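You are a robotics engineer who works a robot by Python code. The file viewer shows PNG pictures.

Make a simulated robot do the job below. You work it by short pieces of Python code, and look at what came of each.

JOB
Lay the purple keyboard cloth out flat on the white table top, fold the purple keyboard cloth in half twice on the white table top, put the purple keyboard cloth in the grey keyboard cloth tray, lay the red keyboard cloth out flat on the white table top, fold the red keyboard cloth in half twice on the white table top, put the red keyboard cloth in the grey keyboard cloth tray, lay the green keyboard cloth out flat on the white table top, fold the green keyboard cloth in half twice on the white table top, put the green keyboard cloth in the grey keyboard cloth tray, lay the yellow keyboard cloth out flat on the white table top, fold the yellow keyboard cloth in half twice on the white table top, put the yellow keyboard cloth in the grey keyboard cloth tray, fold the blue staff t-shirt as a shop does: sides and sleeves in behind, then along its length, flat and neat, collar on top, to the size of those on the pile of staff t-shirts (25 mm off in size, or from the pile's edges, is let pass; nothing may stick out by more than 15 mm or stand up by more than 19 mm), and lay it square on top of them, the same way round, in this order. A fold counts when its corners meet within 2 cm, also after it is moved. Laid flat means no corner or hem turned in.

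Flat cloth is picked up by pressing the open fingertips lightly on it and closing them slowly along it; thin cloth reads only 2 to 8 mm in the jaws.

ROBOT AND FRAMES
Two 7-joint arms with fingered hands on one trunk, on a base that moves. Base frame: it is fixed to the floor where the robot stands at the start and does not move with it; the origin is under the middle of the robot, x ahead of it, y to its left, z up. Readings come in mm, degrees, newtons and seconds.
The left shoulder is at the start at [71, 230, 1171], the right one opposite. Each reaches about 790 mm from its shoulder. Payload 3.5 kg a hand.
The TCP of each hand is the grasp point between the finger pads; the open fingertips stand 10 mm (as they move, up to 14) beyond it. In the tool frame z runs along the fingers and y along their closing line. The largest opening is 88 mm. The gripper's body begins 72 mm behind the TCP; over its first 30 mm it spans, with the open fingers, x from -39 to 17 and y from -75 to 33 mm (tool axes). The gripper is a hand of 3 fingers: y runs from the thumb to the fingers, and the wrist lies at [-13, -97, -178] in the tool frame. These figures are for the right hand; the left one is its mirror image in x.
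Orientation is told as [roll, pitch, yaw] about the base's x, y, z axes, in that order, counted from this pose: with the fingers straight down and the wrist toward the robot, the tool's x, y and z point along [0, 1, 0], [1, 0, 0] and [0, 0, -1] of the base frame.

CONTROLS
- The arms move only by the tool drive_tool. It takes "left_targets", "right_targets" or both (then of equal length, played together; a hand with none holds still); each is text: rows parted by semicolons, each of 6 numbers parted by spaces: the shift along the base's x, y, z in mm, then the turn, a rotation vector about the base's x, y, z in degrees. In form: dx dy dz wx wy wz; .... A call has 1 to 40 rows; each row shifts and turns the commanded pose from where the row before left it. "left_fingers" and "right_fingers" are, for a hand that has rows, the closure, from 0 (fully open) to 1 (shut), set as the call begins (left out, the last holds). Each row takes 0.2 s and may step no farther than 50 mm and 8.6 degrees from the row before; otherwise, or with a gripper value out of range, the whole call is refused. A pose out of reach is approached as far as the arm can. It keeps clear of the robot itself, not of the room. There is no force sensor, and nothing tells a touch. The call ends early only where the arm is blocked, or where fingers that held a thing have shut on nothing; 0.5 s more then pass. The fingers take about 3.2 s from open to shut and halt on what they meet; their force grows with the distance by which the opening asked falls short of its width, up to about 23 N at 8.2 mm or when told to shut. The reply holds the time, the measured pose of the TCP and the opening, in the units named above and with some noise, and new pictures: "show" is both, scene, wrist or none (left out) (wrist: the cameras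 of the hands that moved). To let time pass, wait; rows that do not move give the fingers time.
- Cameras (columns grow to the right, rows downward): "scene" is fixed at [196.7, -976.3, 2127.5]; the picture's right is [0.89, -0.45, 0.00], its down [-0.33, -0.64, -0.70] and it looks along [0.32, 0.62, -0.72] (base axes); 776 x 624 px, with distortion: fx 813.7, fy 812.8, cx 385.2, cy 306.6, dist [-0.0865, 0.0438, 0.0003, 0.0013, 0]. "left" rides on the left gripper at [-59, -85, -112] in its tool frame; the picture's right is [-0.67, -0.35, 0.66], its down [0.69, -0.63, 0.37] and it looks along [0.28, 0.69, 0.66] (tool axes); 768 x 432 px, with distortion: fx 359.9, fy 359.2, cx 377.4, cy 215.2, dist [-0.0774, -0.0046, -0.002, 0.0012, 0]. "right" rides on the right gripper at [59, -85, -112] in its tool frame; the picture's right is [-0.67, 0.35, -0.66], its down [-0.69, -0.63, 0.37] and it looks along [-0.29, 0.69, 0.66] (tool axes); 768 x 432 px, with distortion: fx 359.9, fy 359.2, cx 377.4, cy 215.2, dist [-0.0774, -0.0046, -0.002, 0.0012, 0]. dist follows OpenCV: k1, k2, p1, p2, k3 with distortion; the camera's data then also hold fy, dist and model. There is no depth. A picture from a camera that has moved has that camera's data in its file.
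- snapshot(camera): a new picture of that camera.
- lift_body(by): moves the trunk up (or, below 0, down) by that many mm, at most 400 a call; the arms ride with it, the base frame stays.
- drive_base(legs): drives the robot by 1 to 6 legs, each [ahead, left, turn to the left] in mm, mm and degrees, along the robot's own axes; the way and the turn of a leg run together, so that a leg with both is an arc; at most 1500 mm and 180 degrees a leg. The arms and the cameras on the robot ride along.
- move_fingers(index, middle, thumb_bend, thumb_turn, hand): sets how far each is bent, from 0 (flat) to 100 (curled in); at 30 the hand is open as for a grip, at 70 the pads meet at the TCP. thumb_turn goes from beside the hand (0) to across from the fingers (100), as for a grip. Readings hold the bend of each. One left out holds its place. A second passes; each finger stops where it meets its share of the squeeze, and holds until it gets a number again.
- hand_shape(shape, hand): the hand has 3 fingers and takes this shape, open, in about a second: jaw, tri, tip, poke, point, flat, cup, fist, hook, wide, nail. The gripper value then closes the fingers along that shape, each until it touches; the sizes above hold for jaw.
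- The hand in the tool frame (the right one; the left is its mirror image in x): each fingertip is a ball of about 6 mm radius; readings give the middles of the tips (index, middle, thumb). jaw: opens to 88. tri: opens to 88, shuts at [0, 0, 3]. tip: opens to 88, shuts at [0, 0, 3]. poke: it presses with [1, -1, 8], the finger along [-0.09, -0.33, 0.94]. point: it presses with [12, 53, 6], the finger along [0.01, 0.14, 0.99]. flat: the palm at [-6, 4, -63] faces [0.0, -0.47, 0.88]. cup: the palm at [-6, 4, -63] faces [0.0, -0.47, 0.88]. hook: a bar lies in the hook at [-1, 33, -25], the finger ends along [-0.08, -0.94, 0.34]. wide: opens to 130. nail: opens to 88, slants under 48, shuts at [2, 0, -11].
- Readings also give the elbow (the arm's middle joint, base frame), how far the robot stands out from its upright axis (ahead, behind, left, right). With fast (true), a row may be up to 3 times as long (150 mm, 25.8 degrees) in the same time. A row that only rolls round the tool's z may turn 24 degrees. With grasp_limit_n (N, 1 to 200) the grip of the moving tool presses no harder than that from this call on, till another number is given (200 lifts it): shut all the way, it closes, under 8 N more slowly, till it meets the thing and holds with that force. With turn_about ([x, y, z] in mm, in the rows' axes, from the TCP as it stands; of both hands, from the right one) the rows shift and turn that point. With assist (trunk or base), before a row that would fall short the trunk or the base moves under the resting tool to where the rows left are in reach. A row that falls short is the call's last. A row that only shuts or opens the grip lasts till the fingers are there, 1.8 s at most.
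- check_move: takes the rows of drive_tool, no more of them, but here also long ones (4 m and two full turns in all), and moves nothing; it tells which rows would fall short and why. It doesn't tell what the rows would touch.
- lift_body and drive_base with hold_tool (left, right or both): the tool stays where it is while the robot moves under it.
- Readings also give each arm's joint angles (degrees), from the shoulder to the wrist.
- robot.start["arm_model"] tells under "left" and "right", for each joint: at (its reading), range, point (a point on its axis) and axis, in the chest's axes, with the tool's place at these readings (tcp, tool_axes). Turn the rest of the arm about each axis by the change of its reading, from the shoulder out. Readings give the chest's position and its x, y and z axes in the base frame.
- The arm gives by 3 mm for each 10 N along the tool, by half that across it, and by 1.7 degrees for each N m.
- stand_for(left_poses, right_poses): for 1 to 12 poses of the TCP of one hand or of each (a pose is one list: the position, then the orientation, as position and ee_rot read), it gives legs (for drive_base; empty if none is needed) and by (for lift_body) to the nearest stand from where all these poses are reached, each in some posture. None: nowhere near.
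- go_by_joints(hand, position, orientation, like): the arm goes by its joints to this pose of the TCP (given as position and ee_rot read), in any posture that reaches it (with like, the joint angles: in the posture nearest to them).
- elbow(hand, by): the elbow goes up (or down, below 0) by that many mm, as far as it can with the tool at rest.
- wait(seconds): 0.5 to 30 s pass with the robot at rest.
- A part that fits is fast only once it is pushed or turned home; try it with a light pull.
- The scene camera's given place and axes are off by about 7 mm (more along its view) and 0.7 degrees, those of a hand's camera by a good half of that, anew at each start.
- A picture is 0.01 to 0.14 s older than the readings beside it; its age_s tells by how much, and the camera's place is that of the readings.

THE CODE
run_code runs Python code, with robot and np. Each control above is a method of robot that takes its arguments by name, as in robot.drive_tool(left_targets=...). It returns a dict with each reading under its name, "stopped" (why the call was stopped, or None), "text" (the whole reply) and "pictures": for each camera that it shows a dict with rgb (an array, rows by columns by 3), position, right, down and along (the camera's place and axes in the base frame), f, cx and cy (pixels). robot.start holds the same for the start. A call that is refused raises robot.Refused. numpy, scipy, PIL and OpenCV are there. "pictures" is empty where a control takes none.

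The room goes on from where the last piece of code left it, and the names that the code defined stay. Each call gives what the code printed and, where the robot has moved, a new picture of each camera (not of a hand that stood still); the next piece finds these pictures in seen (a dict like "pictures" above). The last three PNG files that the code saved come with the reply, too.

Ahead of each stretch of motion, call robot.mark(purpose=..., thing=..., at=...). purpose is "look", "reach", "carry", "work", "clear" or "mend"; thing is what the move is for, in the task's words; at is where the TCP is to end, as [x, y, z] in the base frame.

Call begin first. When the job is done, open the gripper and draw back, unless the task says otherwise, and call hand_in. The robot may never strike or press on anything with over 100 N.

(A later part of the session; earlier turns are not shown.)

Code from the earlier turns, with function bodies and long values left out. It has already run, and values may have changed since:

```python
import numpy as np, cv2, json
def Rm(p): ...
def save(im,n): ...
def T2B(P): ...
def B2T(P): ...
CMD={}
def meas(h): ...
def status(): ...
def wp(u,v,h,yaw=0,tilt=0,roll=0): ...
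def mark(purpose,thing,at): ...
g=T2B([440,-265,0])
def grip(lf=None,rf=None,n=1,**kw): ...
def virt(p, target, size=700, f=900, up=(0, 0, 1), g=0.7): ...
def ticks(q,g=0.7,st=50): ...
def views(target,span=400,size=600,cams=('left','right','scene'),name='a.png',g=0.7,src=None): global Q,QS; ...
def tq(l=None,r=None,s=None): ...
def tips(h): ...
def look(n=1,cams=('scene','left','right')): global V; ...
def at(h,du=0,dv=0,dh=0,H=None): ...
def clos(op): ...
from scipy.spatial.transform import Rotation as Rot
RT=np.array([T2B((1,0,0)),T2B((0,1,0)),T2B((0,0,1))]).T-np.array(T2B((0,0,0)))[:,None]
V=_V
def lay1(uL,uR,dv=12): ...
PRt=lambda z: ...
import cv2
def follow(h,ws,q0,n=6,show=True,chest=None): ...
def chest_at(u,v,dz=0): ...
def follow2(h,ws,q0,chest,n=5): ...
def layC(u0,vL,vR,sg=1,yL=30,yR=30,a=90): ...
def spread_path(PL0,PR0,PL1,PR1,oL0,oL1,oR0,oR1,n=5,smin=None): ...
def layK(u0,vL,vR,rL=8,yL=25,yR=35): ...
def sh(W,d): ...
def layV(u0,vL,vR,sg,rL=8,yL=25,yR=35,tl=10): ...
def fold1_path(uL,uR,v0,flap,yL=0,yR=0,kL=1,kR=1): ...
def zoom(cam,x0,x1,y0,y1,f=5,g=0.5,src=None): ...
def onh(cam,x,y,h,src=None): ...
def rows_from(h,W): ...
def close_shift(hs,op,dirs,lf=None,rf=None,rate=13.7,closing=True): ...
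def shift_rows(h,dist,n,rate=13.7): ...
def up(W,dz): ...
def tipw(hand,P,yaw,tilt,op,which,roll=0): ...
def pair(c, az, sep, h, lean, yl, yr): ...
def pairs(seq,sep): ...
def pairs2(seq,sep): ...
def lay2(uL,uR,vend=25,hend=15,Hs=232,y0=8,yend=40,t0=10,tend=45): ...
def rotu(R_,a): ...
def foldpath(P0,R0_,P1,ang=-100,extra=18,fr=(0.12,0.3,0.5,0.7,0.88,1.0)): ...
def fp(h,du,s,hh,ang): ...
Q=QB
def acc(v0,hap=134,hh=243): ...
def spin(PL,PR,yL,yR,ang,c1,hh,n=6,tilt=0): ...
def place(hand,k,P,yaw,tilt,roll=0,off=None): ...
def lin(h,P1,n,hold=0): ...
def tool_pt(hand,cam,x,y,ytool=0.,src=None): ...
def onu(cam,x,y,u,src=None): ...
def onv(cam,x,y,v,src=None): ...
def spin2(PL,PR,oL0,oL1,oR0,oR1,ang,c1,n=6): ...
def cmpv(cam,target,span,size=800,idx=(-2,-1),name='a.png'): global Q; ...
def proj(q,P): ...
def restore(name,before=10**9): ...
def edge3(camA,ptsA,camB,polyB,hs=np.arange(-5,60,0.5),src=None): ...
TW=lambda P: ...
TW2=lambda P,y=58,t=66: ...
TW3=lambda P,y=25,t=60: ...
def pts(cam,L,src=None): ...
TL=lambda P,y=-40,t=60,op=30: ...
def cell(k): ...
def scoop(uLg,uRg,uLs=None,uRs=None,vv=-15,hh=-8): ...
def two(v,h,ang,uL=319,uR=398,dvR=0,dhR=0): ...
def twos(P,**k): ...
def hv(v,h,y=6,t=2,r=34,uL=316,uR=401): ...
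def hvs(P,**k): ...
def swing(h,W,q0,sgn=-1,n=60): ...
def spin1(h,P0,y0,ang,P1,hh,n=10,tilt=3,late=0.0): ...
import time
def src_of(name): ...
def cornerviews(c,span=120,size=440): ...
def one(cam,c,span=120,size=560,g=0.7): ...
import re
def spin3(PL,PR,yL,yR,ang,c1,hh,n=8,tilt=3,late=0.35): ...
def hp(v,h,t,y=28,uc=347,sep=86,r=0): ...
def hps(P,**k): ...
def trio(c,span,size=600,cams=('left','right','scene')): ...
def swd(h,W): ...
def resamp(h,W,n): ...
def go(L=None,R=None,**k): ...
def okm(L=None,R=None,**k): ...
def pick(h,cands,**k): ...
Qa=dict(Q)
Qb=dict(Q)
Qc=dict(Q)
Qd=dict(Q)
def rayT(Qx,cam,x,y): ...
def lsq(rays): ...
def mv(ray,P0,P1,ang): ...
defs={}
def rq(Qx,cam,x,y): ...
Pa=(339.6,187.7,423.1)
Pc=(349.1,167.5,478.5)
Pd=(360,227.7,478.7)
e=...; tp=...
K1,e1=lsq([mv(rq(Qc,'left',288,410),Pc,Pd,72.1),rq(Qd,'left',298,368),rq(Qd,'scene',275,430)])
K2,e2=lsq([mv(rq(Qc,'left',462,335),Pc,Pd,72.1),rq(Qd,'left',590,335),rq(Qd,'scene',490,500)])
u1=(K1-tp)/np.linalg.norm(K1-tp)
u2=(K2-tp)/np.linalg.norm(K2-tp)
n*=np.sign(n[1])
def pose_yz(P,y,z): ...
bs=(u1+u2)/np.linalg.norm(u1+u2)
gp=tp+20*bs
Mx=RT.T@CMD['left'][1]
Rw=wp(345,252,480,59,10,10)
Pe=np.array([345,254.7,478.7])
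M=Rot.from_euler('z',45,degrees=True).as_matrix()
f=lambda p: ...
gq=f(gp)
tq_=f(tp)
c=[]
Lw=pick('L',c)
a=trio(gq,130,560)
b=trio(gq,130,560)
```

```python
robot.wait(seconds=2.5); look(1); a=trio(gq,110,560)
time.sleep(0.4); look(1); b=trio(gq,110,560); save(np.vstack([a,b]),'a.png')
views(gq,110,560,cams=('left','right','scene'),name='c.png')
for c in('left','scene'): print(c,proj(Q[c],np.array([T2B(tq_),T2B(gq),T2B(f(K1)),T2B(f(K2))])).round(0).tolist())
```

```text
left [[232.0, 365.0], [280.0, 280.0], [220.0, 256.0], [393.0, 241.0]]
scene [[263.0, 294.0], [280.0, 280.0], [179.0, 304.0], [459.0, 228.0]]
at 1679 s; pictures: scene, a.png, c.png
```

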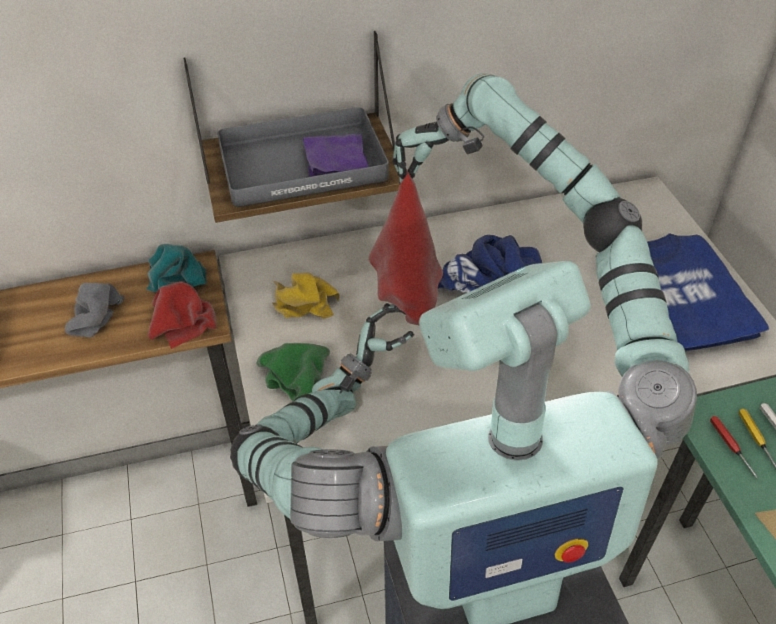

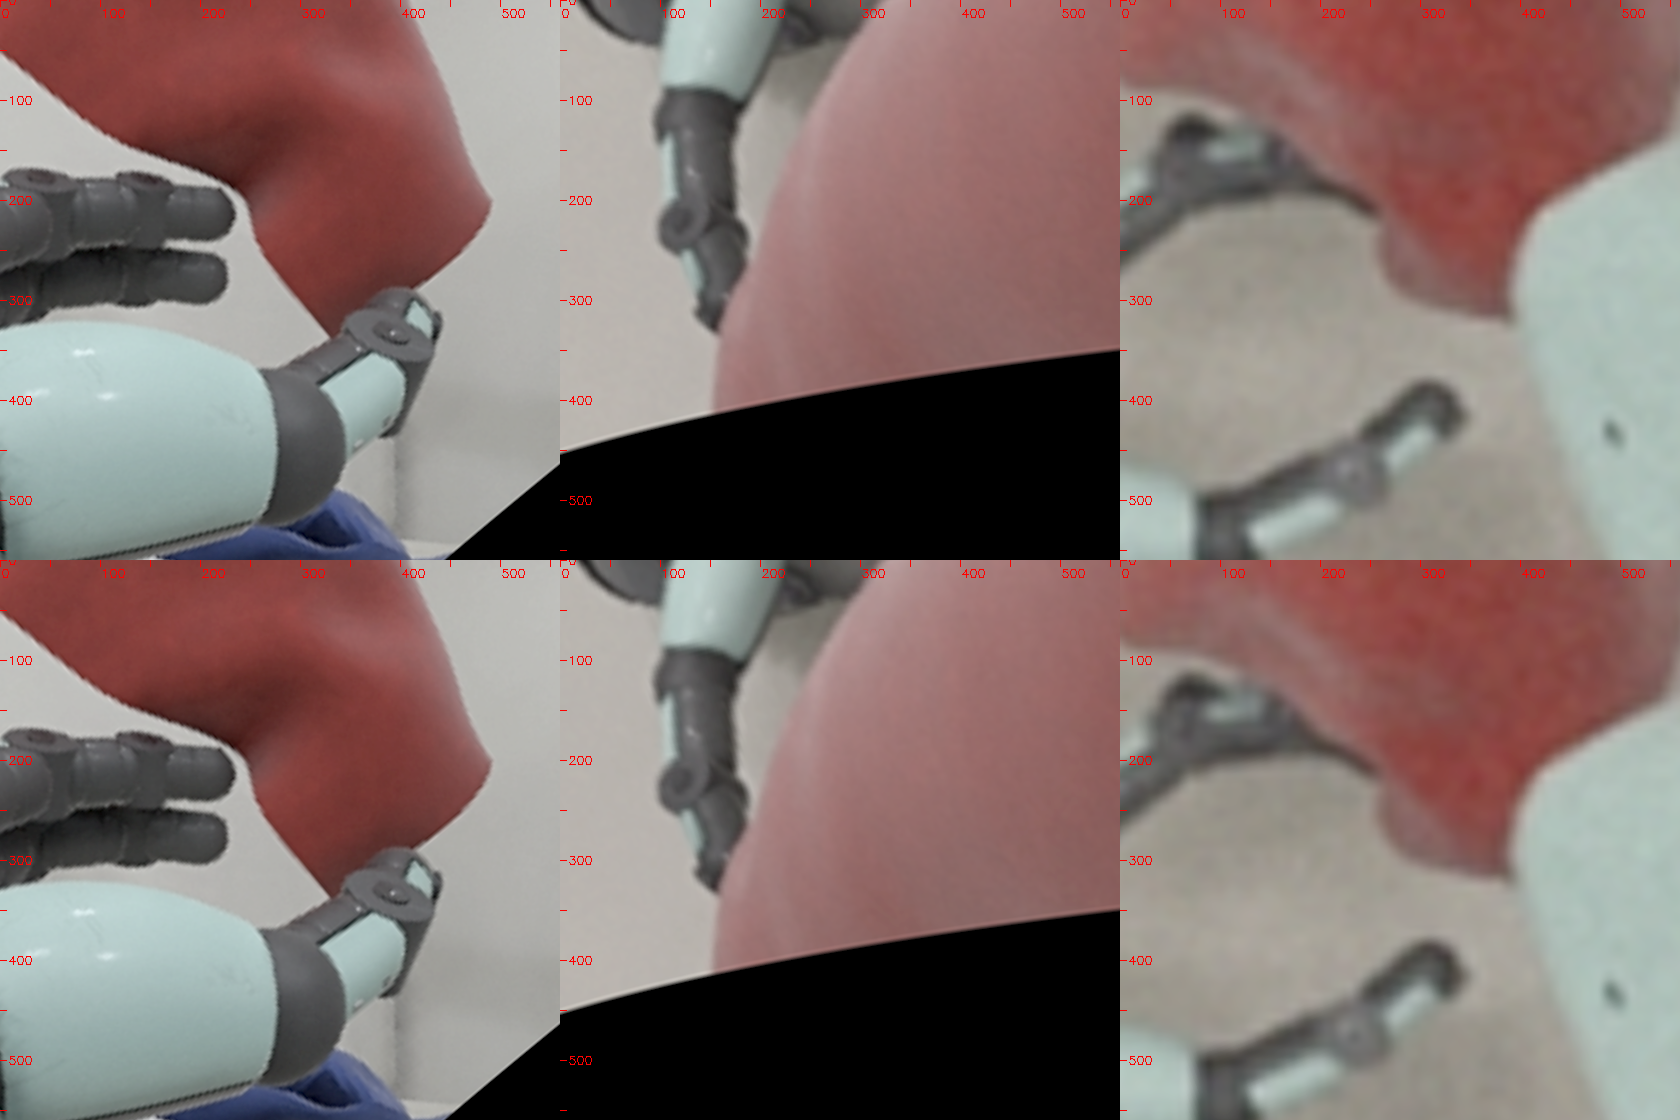

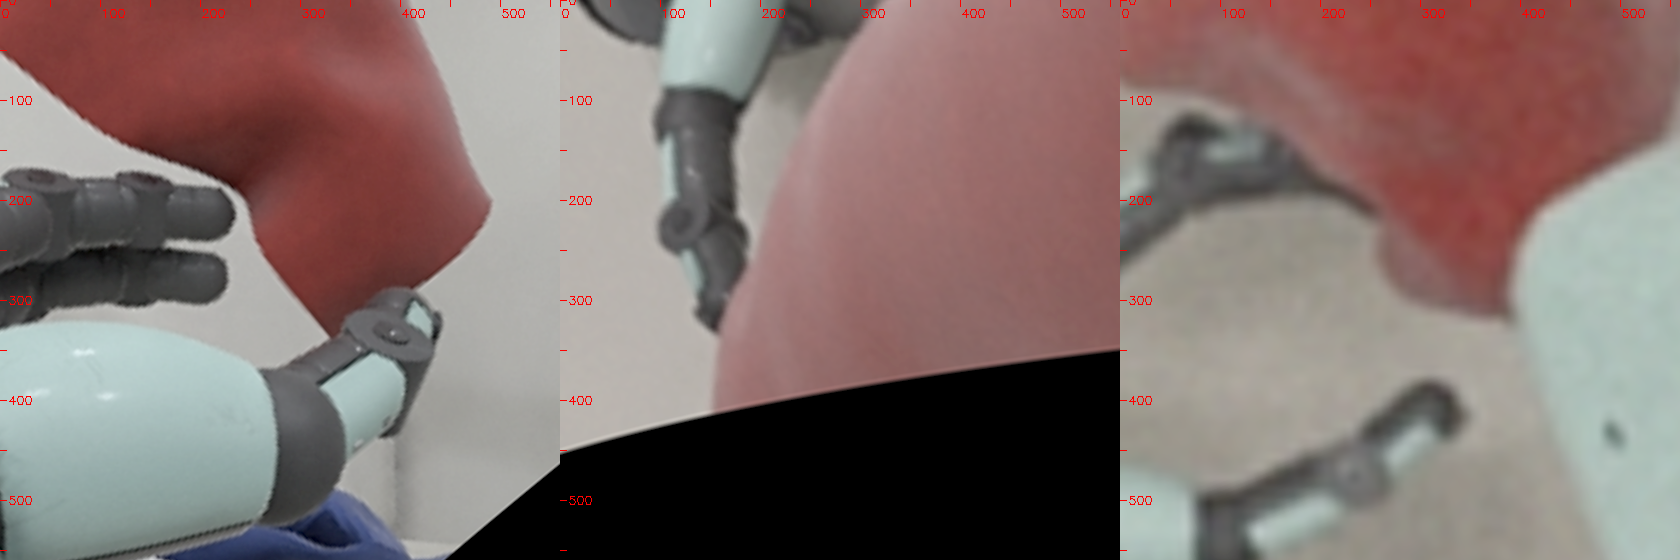

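```python
print(tq(l=(337,340),s=(390,318)),tq(l=(250,215),s=(260,245)))
go(L=at('left',8,-2,-4),v=30)
grip(lf=1.0)
look(2); status(); save(trio(B2T(CMD['left'][0]),110,560),'a.png')
```

```text
(array([348. , 175.7, 179.5]), [2.2, 2.2]) (array([322.9, 181.1, 202.6]), [1.8, 1.8])
left T [334.  177.8 186.1] ytr [  -0.2   25.3 -111.5] open 0.0 err [-0.   2.2 -2.9] elbow [  7.8 -66.8 220. ] q [ 50.  27. -71.  61.  25.  70.  75.]
right T [345.  254.8 478.7] ytr [59.2 10.1 10.2] open 0.0 err [-0.   2.8 -1.3] elbow [614.    4.7 510. ] q [103.  38. -53.  54. 136. -88.  10.]
t 1682.6 base [ 321.9 -340.1] -0.4 chest [ 321.8 -337.3  412.4] bow 5.5 [-268.0, 186.0] stopped None
at 1684 s; pictures: scene, left, a.png
```

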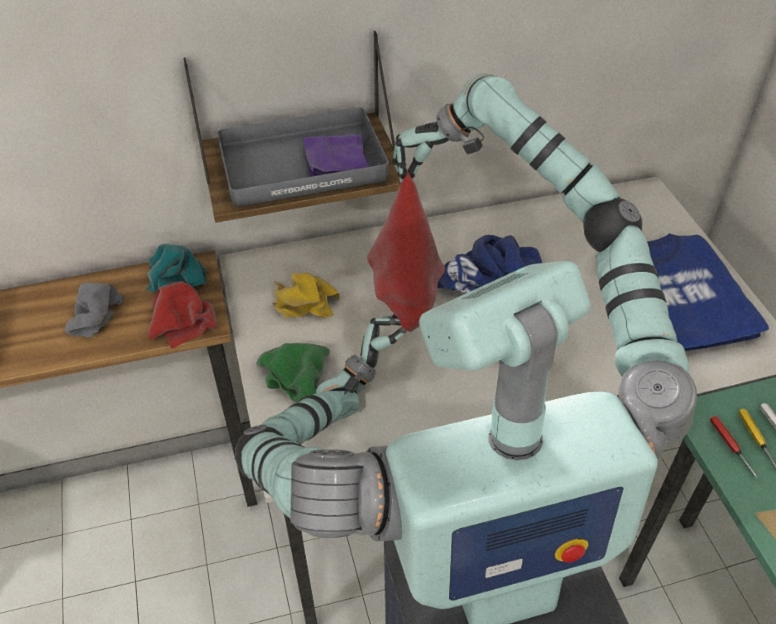

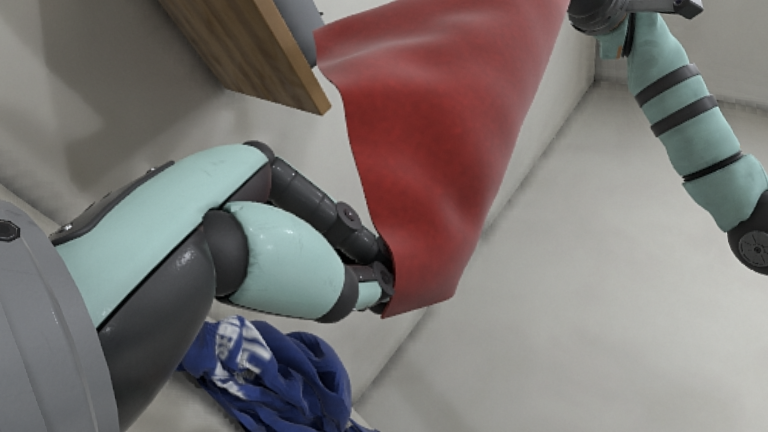

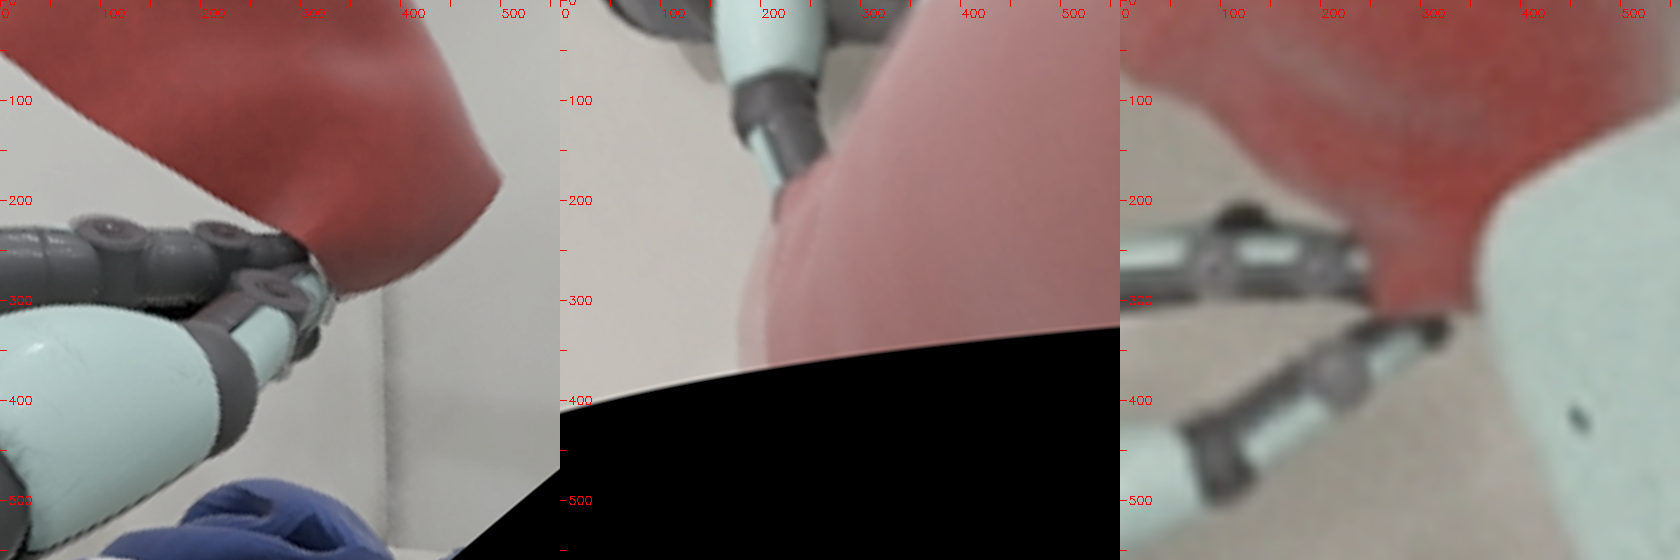

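```python
mark('mend','red keyboard cloth',(328,150,260))
Rw=wp(345,222,550,59,10,10); sh=np.array([0,-30,70.]); t4=tq_+sh; b4=M@bs; n4=M@n; print(b4.round(2),n4.round(2))
c=[]
for y,z in(((0,0.82,0.57),(0.78,-0.36,0.51)),((0,0.87,0.5),(0.85,-0.26,0.45)),((0,0.9,0.43),(0.9,-0.2,0.4))):
    z_=np.array(z)/np.linalg.norm(z); g4=t4+17*b4+np.array([0,-2,2.5])-2*z_
    c.append([pose_yz(g4-42*b4-25*z_,y,z),pose_yz(g4-24*b4-6*z_,y,z),pose_yz(g4,y,z)])
Lw=pick('L',c)
go(L=[at('left',-25,0,-12),Lw[0]],R=[wp(345,245,500,59,10,10),Rw],lf=clos(36),v=70); robot.wait(seconds=3)
def dots(c,P,span=110,size=560,cams=('left','scene')):
    o=[]
    for cam in cams:
        d=np.linalg.norm(T2B(c)-V[cam]['position']); q=virt(V[cam],c,size,size*d/span); im=ticks(q,0.7).copy()
        for x,y in proj(q,np.array([T2B(p) for p in P])): cv2.circle(im,(int(x),int(y)),4,(0,255,255),1)
        o.append(im)
    return np.vstack(o)
PP=[t4,f(K1)+sh,f(K2)+sh]
look(1); a=dots(t4+17*b4,PP)
go(L=Lw[1],v=50); look(1); b=dots(t4+17*b4,PP)
go(L=Lw[2],v=40,hold=2); look(1); c_=dots(t4+17*b4,PP+[B2T(meas('left')[0])])
save(np.hstack([a,b,c_]),'a.png'); status()
```

```text
[-0.  -0.6  0.8] [-0.   0.8  0.6]
left T [326.3 151.7 257.2] ytr [   0.2   34.7 -128.6] open 34.6 err [-0.  2. -3.] elbow [ 20.7 -54.9 230. ] q [ 52.  25. -69.  61.  17.  89.  73.]
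right T [345.3 225.  548.5] ytr [59.2 10.1 10.2] open 0.0 err [ 0.3  3.  -1.5] elbow [609.4  -7.5 548. ] q [110.  39. -52.  52. 141. -96.  18.]
t 1691.8 base [ 321.9 -340.1] -0.4 chest [ 321.9 -337.4  412.4] bow 5.5 [-268.0, 186.0] stopped None
at 1692 s; pictures: scene, right, left, a.png
```

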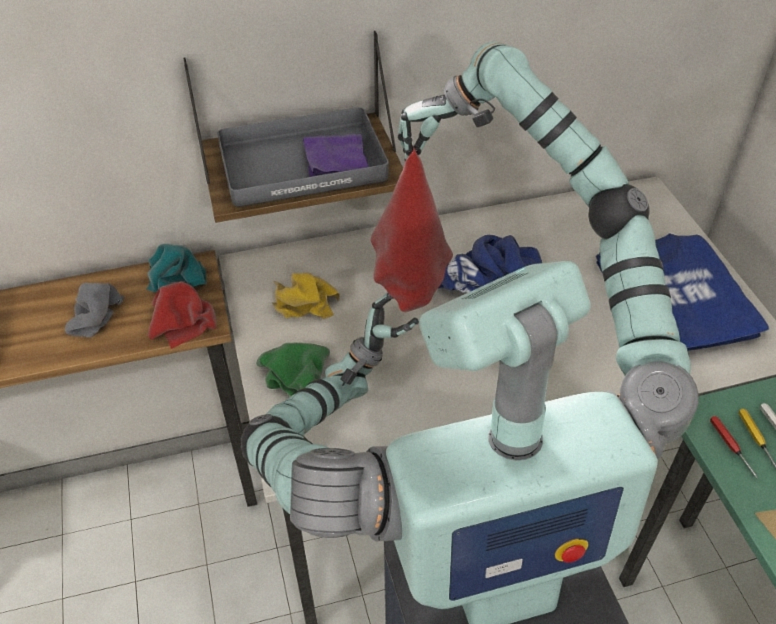

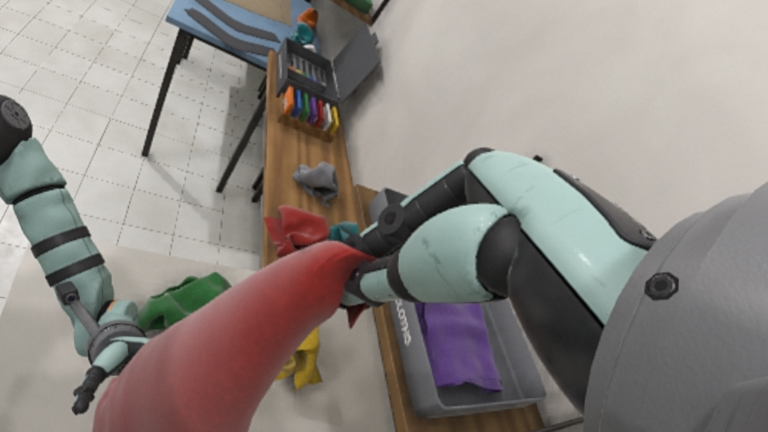

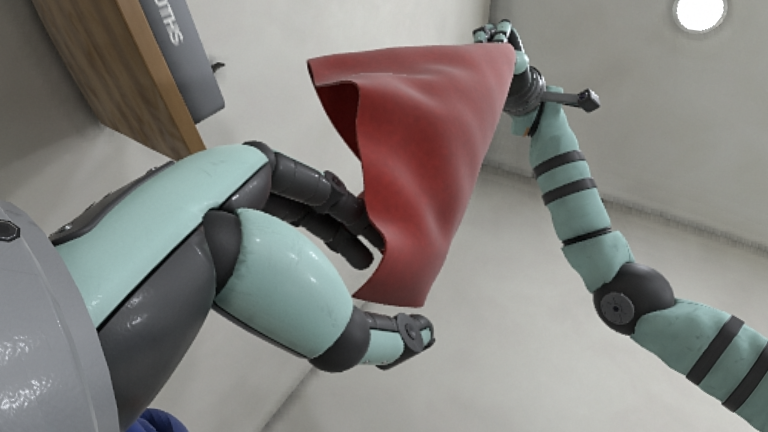

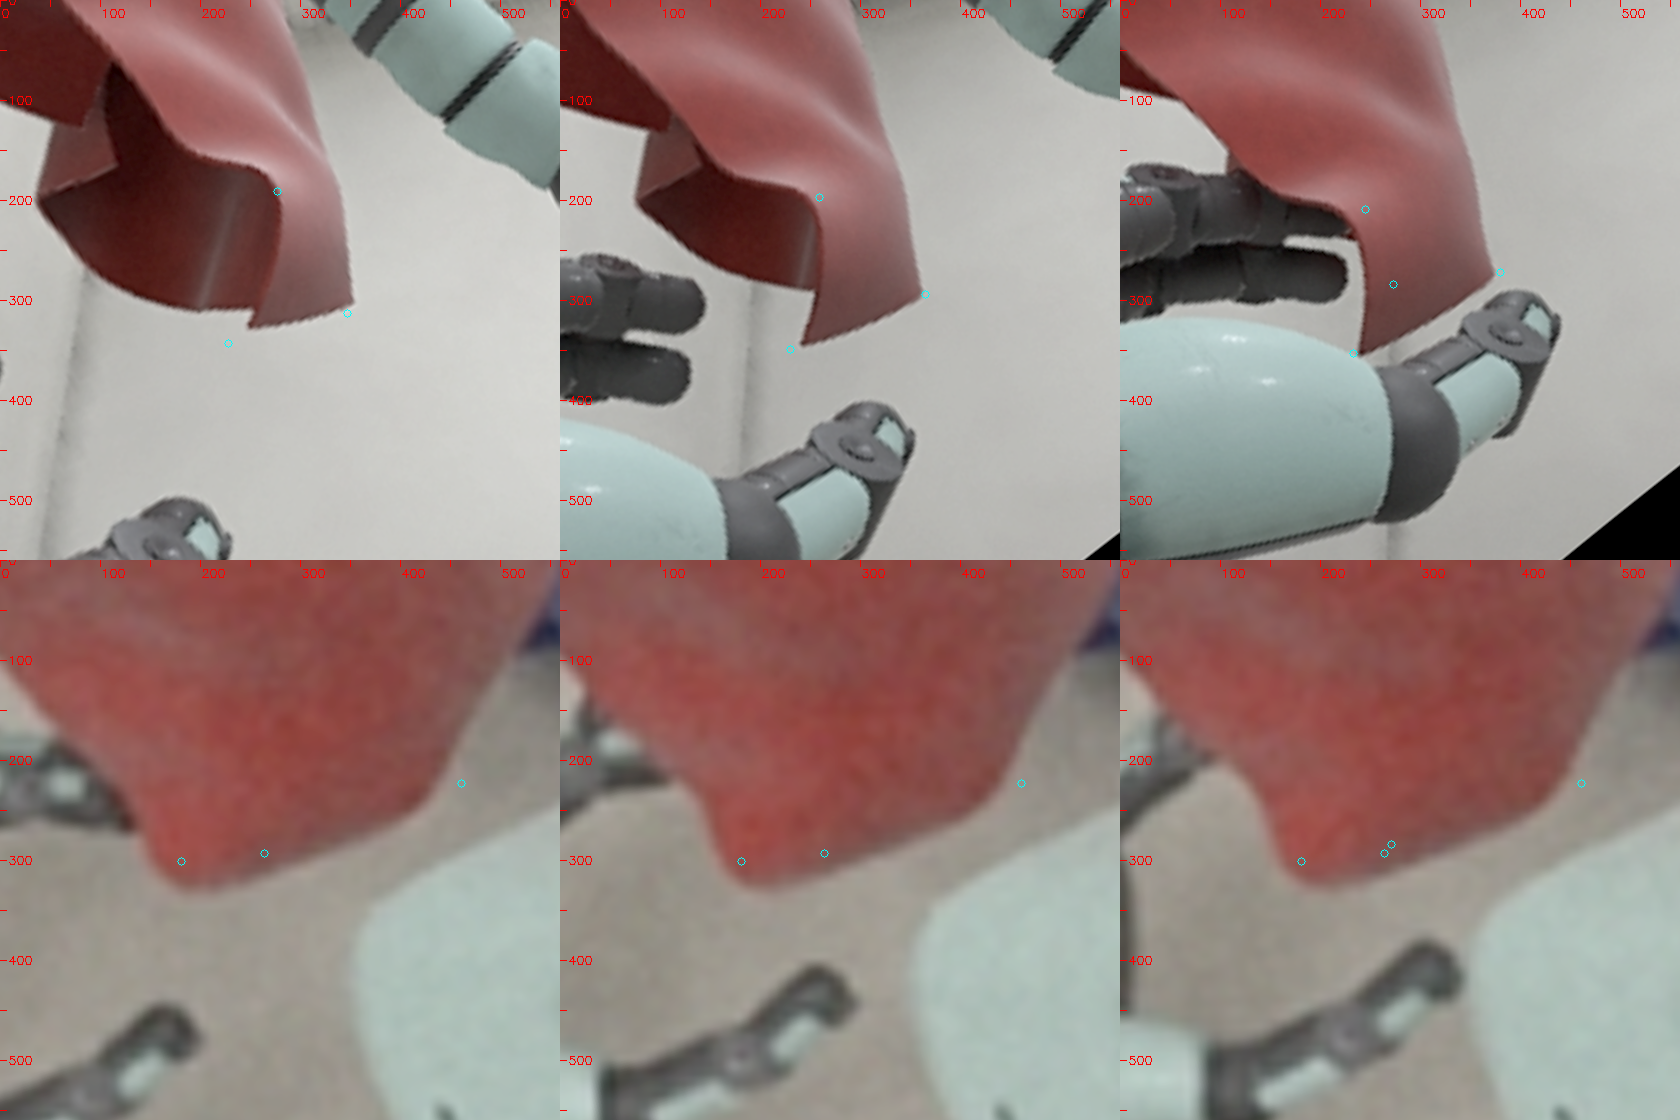

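```python
go(L=at('left',1,-1.5,3),v=20); grip(lf=1.0)
look(1); a=dots(B2T(meas('left')[0]),[t4])
mark('carry','red keyboard cloth',(300,160,450))
PL=[wp(290,150,300,0,28,-100),wp(250,150,370,-3,20,-65),wp(262,155,425,-8,14,-30),wp(295,160,450,-12,10,0)]
PR=[wp(415,212,520,52,10,14),wp(480,200,440,46,14,20),wp(490,195,340,45,20,30),wp(450,195,260,50,28,38)]
print([round(float(np.linalg.norm(l[0]-r[0]))) for l,r in zip(PL,PR)])
go(L=PL[:2],R=PR[:2],w=40); look(1); b=np.vstack([one('scene',(370,170,330),420,560),one('left',B2T(meas('left')[0]),110,560)])
save(np.hstack([a,b]),'b.png')
m=V['left']['rgb'][235:300,370:430].astype(int); red=((m[...,0]>1.6*m[...,1])&(m[...,0]>60)).mean(); print('red near tcp',red)
if red>0.2:
    go(L=PL[2:],R=PR[2:],w=40)
    mark('clear','red keyboard cloth',(500,90,230))
    go(R=[wp(452,195,258,50,28,38),wp(480,170,260,52,30,30),wp(500,90,240,52,35,0)],rf=clos(36),v=110,pre=3)
    robot.wait(seconds=2.5); look(3); status()
    views((300,160,270),450,850,cams=('right','scene'),name='a.png'); Qa=dict(Q)
```

```text
[261, 246, 247, 248]
red near tcp 0.5592307692307692
left T [296.3 161.9 446.7] ytr [-12.    9.9  -0.2] open 0.0 err [ 1.3  1.9 -3.3] elbow [-15.8 -12.5 528. ] q [ 105.   49.  -60.  106.  101. -106.  102.]
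right T [499.6  91.8 237.9] ytr [52.  35.2  0.1] open 36.2 err [-0.4  1.8 -2.1] elbow [ 845.4 -222.8  335. ] q [ 20.  76. -24. 128.  89. -22.  -5.]
t 1705.4 base [ 321.9 -340.1] -0.4 chest [ 323.1 -338.6  412.3] bow 5.5 [-268.0, 186.0] stopped None
at 1709 s; pictures: scene, right, left, b.png, a.png
```

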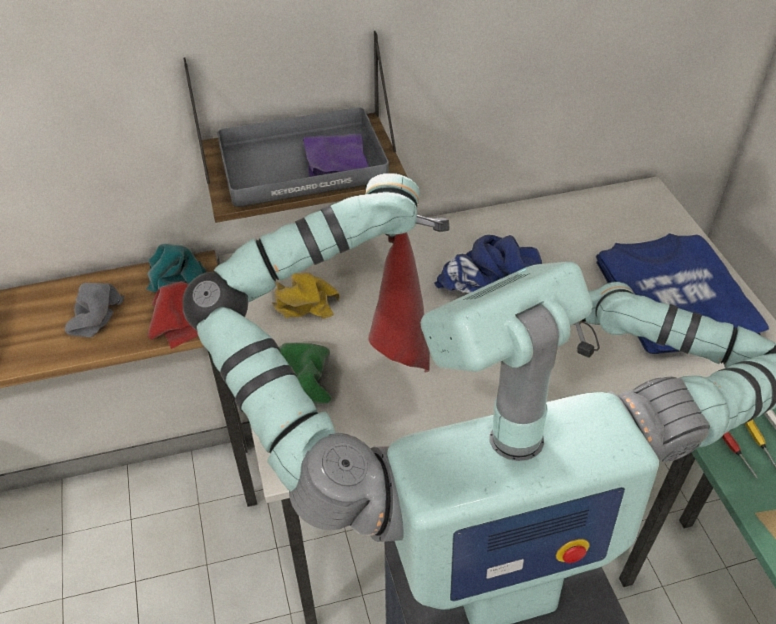

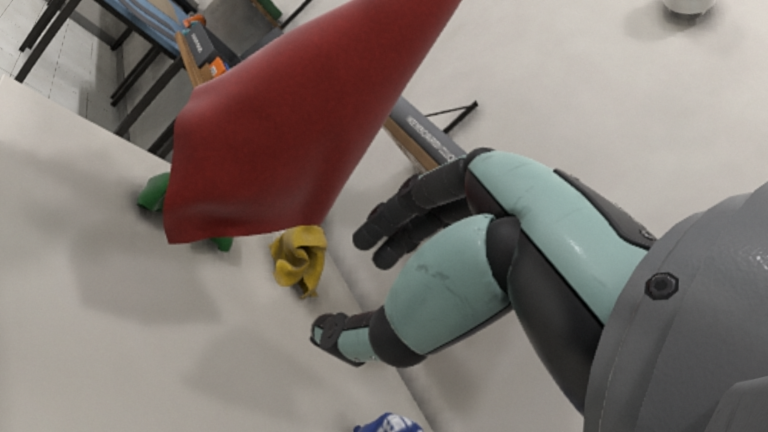

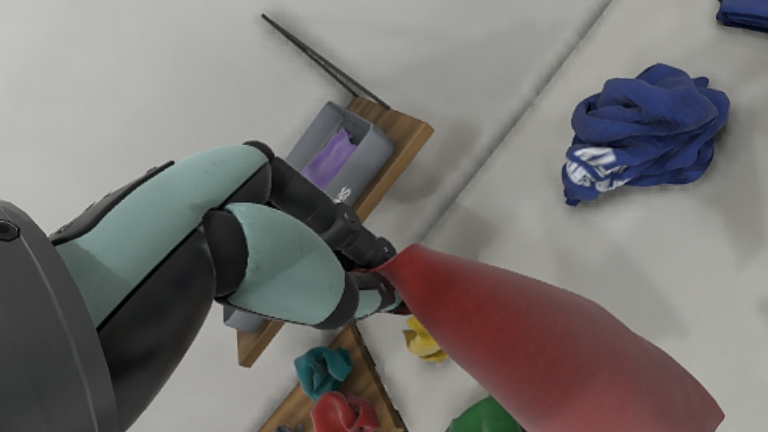

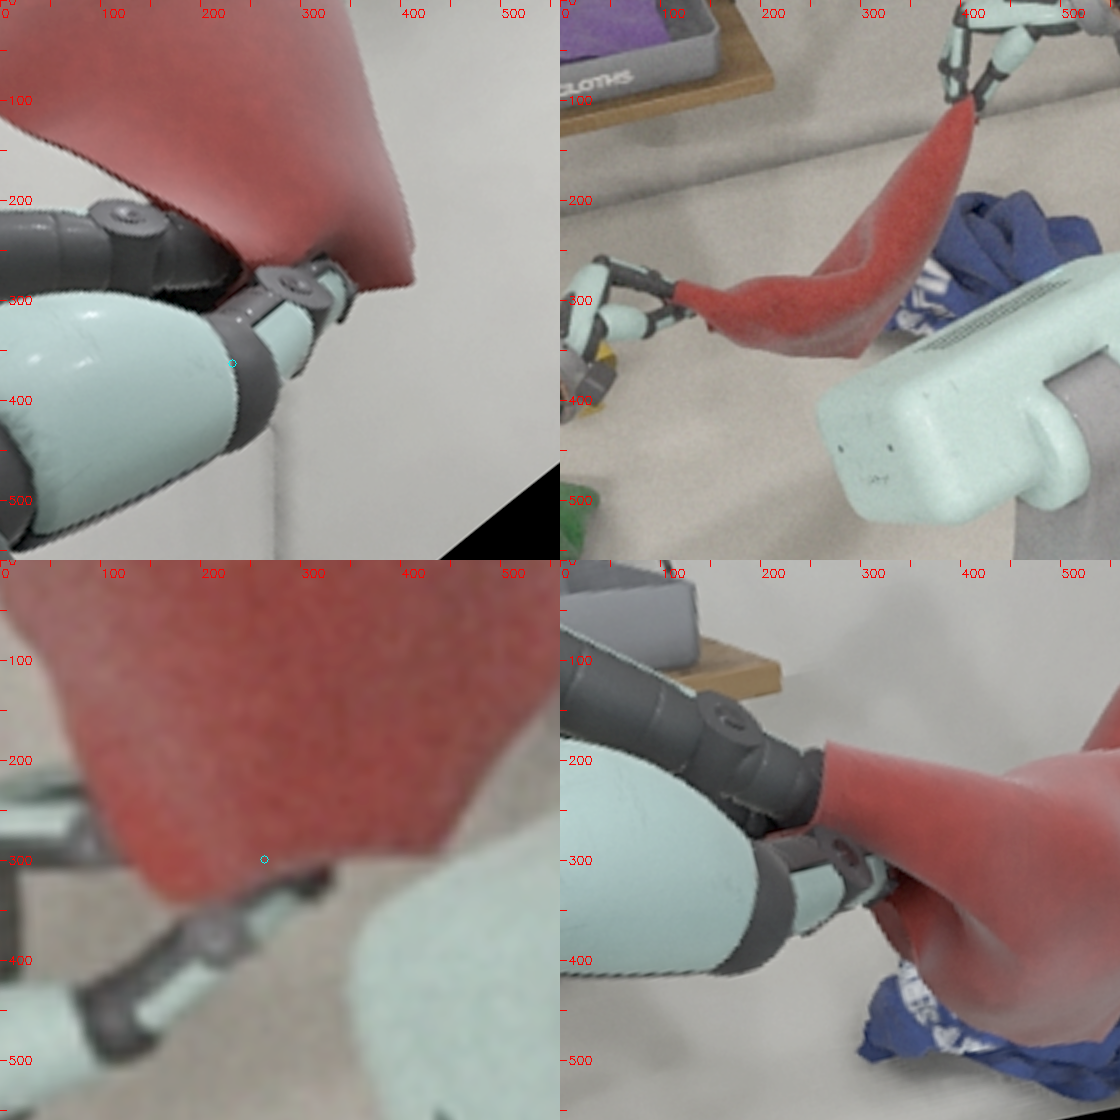

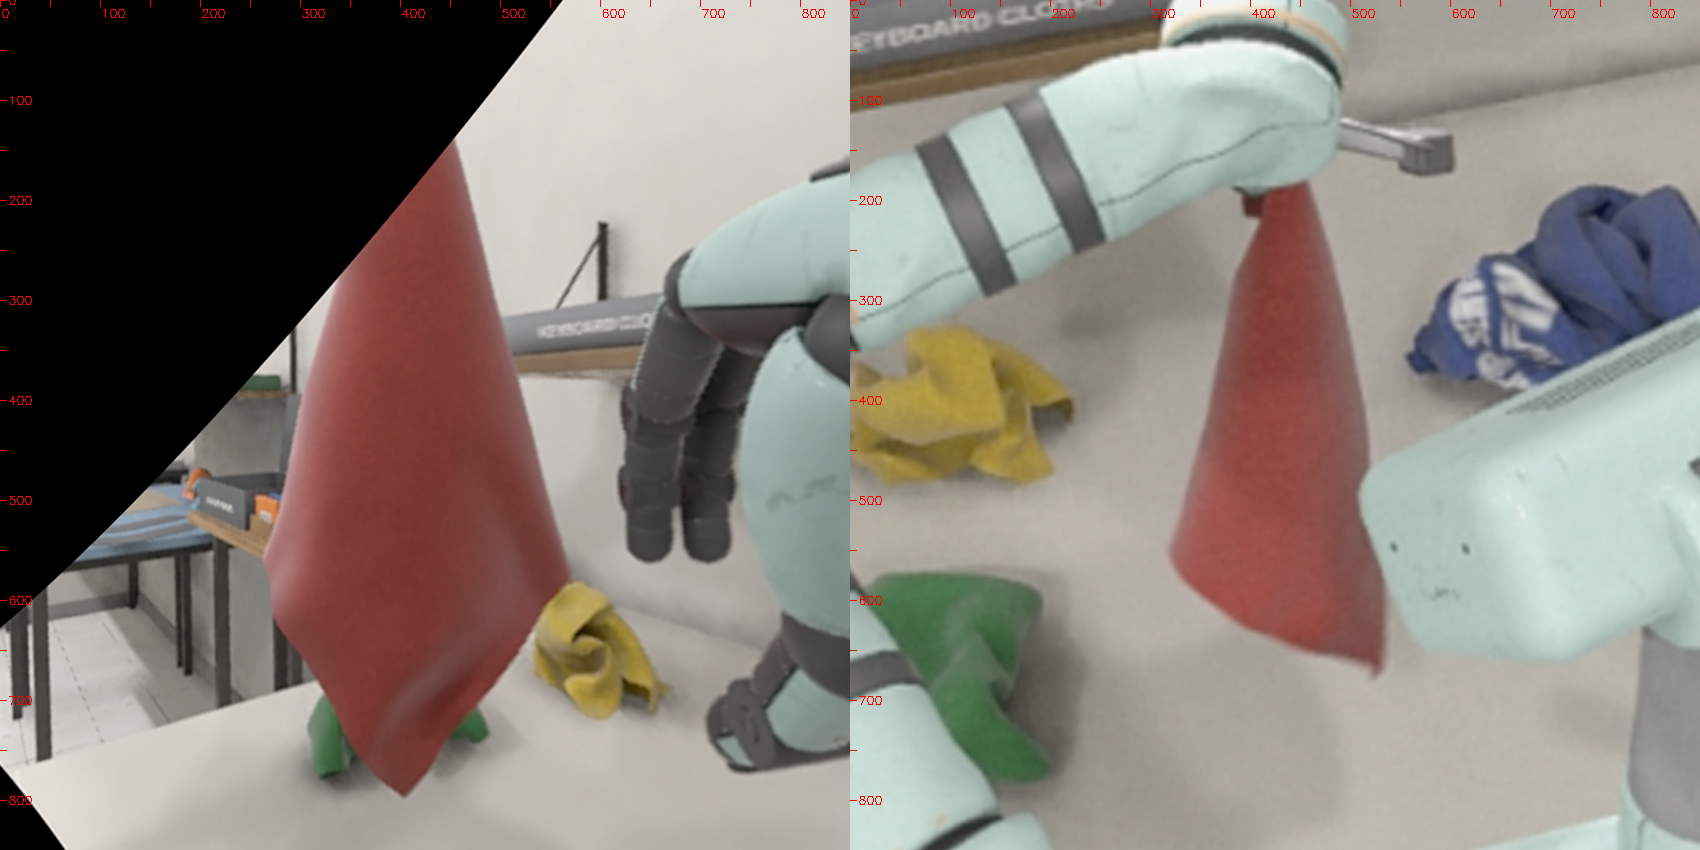

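```python
print(tq(r=(405,797),s=(525,677)))
mark('work','red keyboard cloth',(300,190,450))
Lw=pick('L',[[wp(300,175,450,-14,32,r/2),wp(305,v,450,y,t,r)] for y,t,r,v in((-15,55,35,200),(-25,55,25,200),(-30,55,10,200),(-35,50,0,190))])
go(L=Lw,w=35); robot.wait(seconds=2.5); look(3); status()
views((305,200,285),430,850,cams=('right','scene'),name='a.png'); Qa=dict(Q)
save(one('left',(305,200,330),330,600),'b.png')
```

```text
(array([344.2, 113. , 105.1]), [4.4, 4.4])
left T [305.7 201.6 447.3] ytr [-15.3  54.7  35. ] open 0.0 err [ 0.7  1.6 -2.7] elbow [ 63.1  11.1 512. ] q [ 108.   34.  -83.  111.   67. -144.  138.]
right T [499.7  92.2 238.2] ytr [52.  35.2  0.1] open 36.2 err [-0.3  2.2 -1.8] elbow [ 845.2 -221.8  334. ] q [ 20.  76. -24. 128.  89. -22.  -5.]
t 1711.6 base [ 321.9 -340.1] -0.4 chest [ 323.6 -338.6  412.4] bow 5.5 [-268.0, 186.0] stopped None
at 1716 s; pictures: scene, left, a.png, b.png
```

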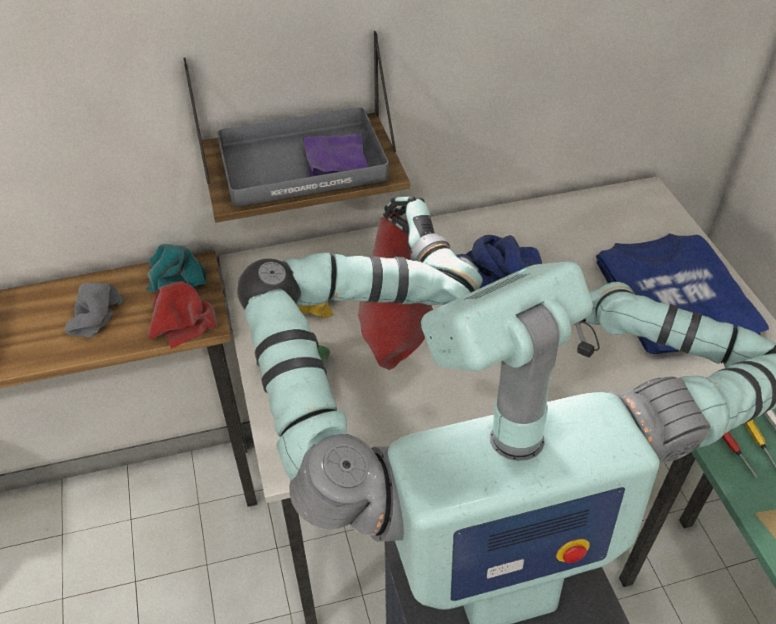

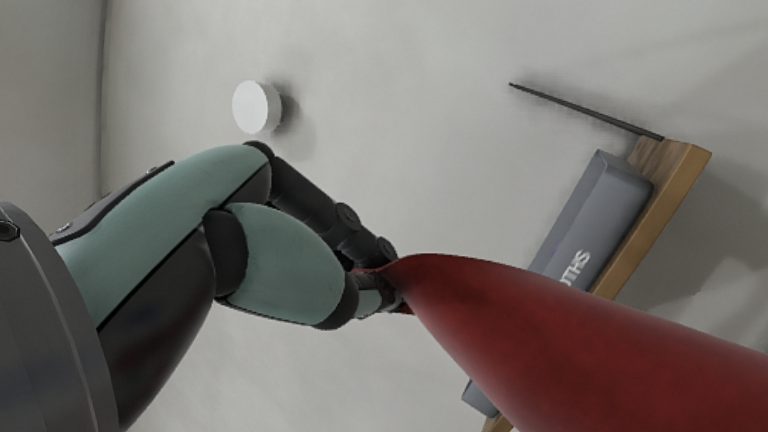

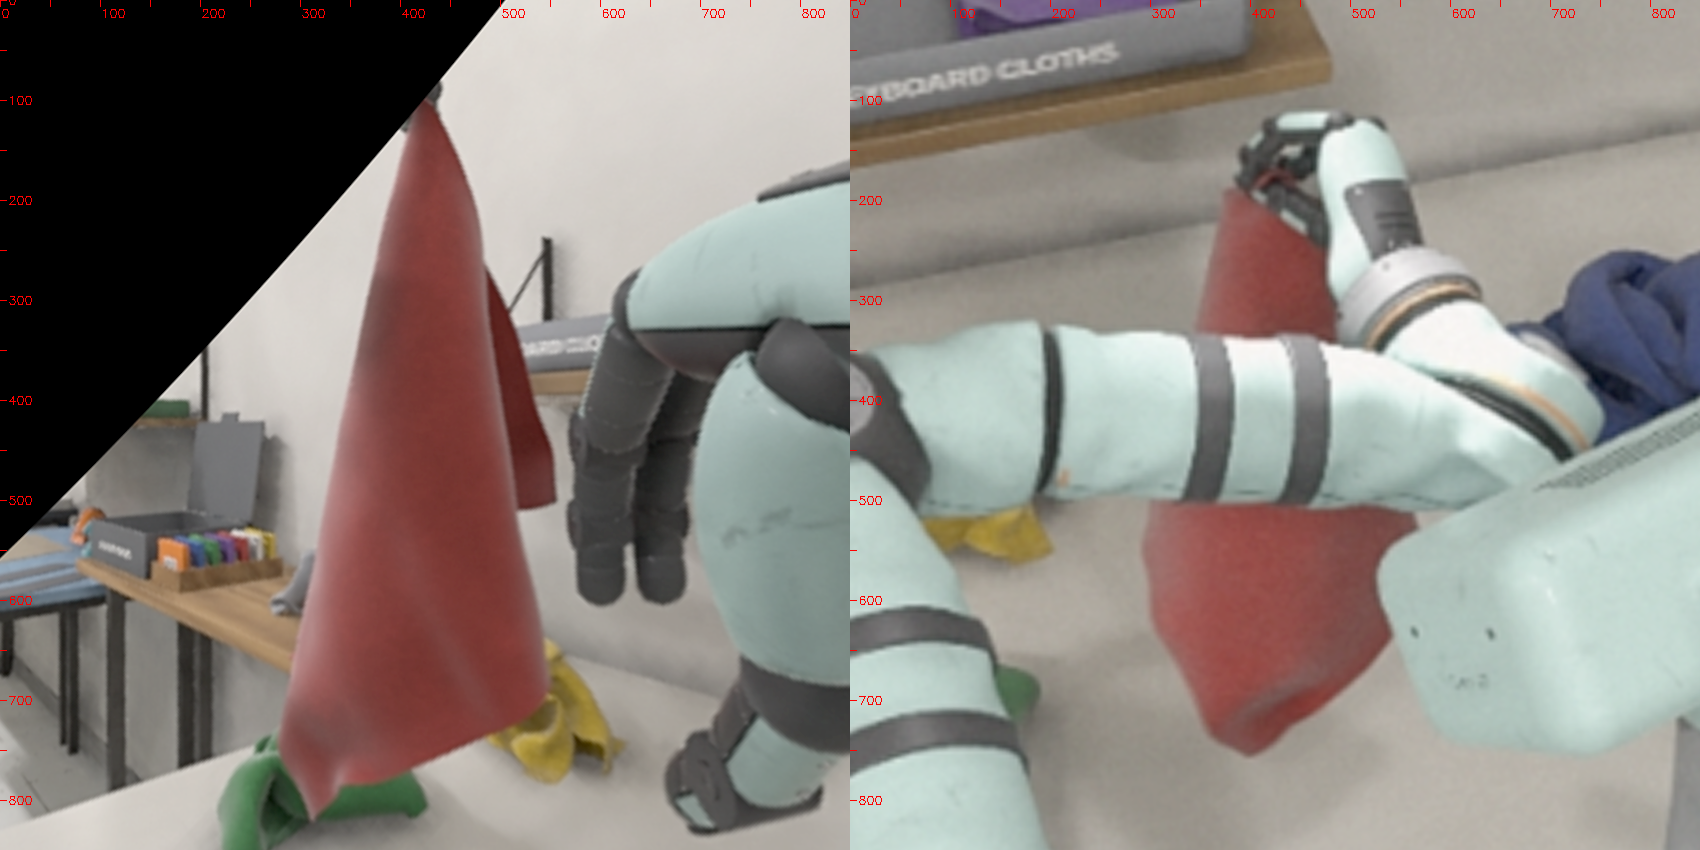

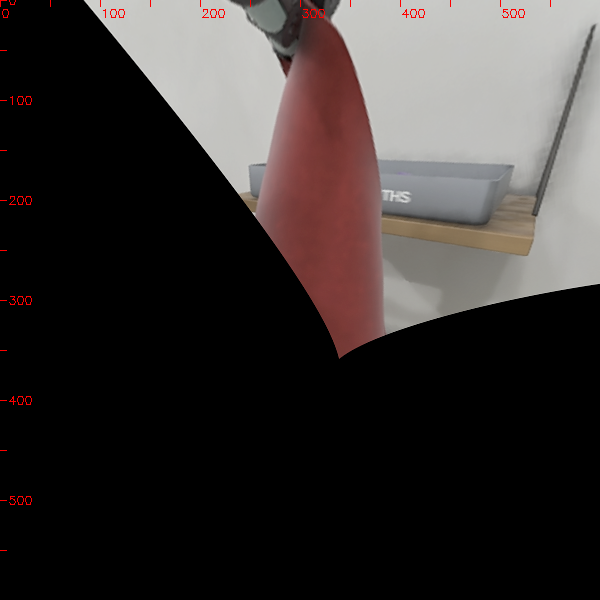

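```python
mark('work','red keyboard cloth',(300,130,450))
Lw=pick('L',[[wp(303,170,450,-55,55,35),wp(300,v,450,y,t,r)] for y,t,r,v in((-105,55,35,130),(-95,55,35,130),(-90,55,25,120),(-80,55,20,120))])
go(L=Lw,R=wp(480,90,190,62,45,10),w=35); robot.wait(seconds=2.5); look(3); status()
views((305,130,250),330,850,cams=('right','scene'),name='a.png'); Qa=dict(Q)
```

```text
left T [300.5 131.1 447.6] ytr [-104.8   55.    34.9] open 0.0 err [ 0.5  1.1 -2.4] elbow [-105.8  -65.   329. ] q [ 56.  52. -28. 113. -67.  31. 117.]
right T [479.6  92.6 188.1] ytr [61.8 45.  10.1] open 36.2 err [-0.4  2.6 -1.9] elbow [ 788.9 -221.3  224. ] q [ 15.  52. -17. 109. 136. -50. -50.]
t 1719.8 base [ 321.9 -340.1] -0.4 chest [ 322.4 -338.5  411.8] bow 5.5 [-268.0, 186.0] stopped None
at 1724 s; pictures: scene, right, left, a.png
```

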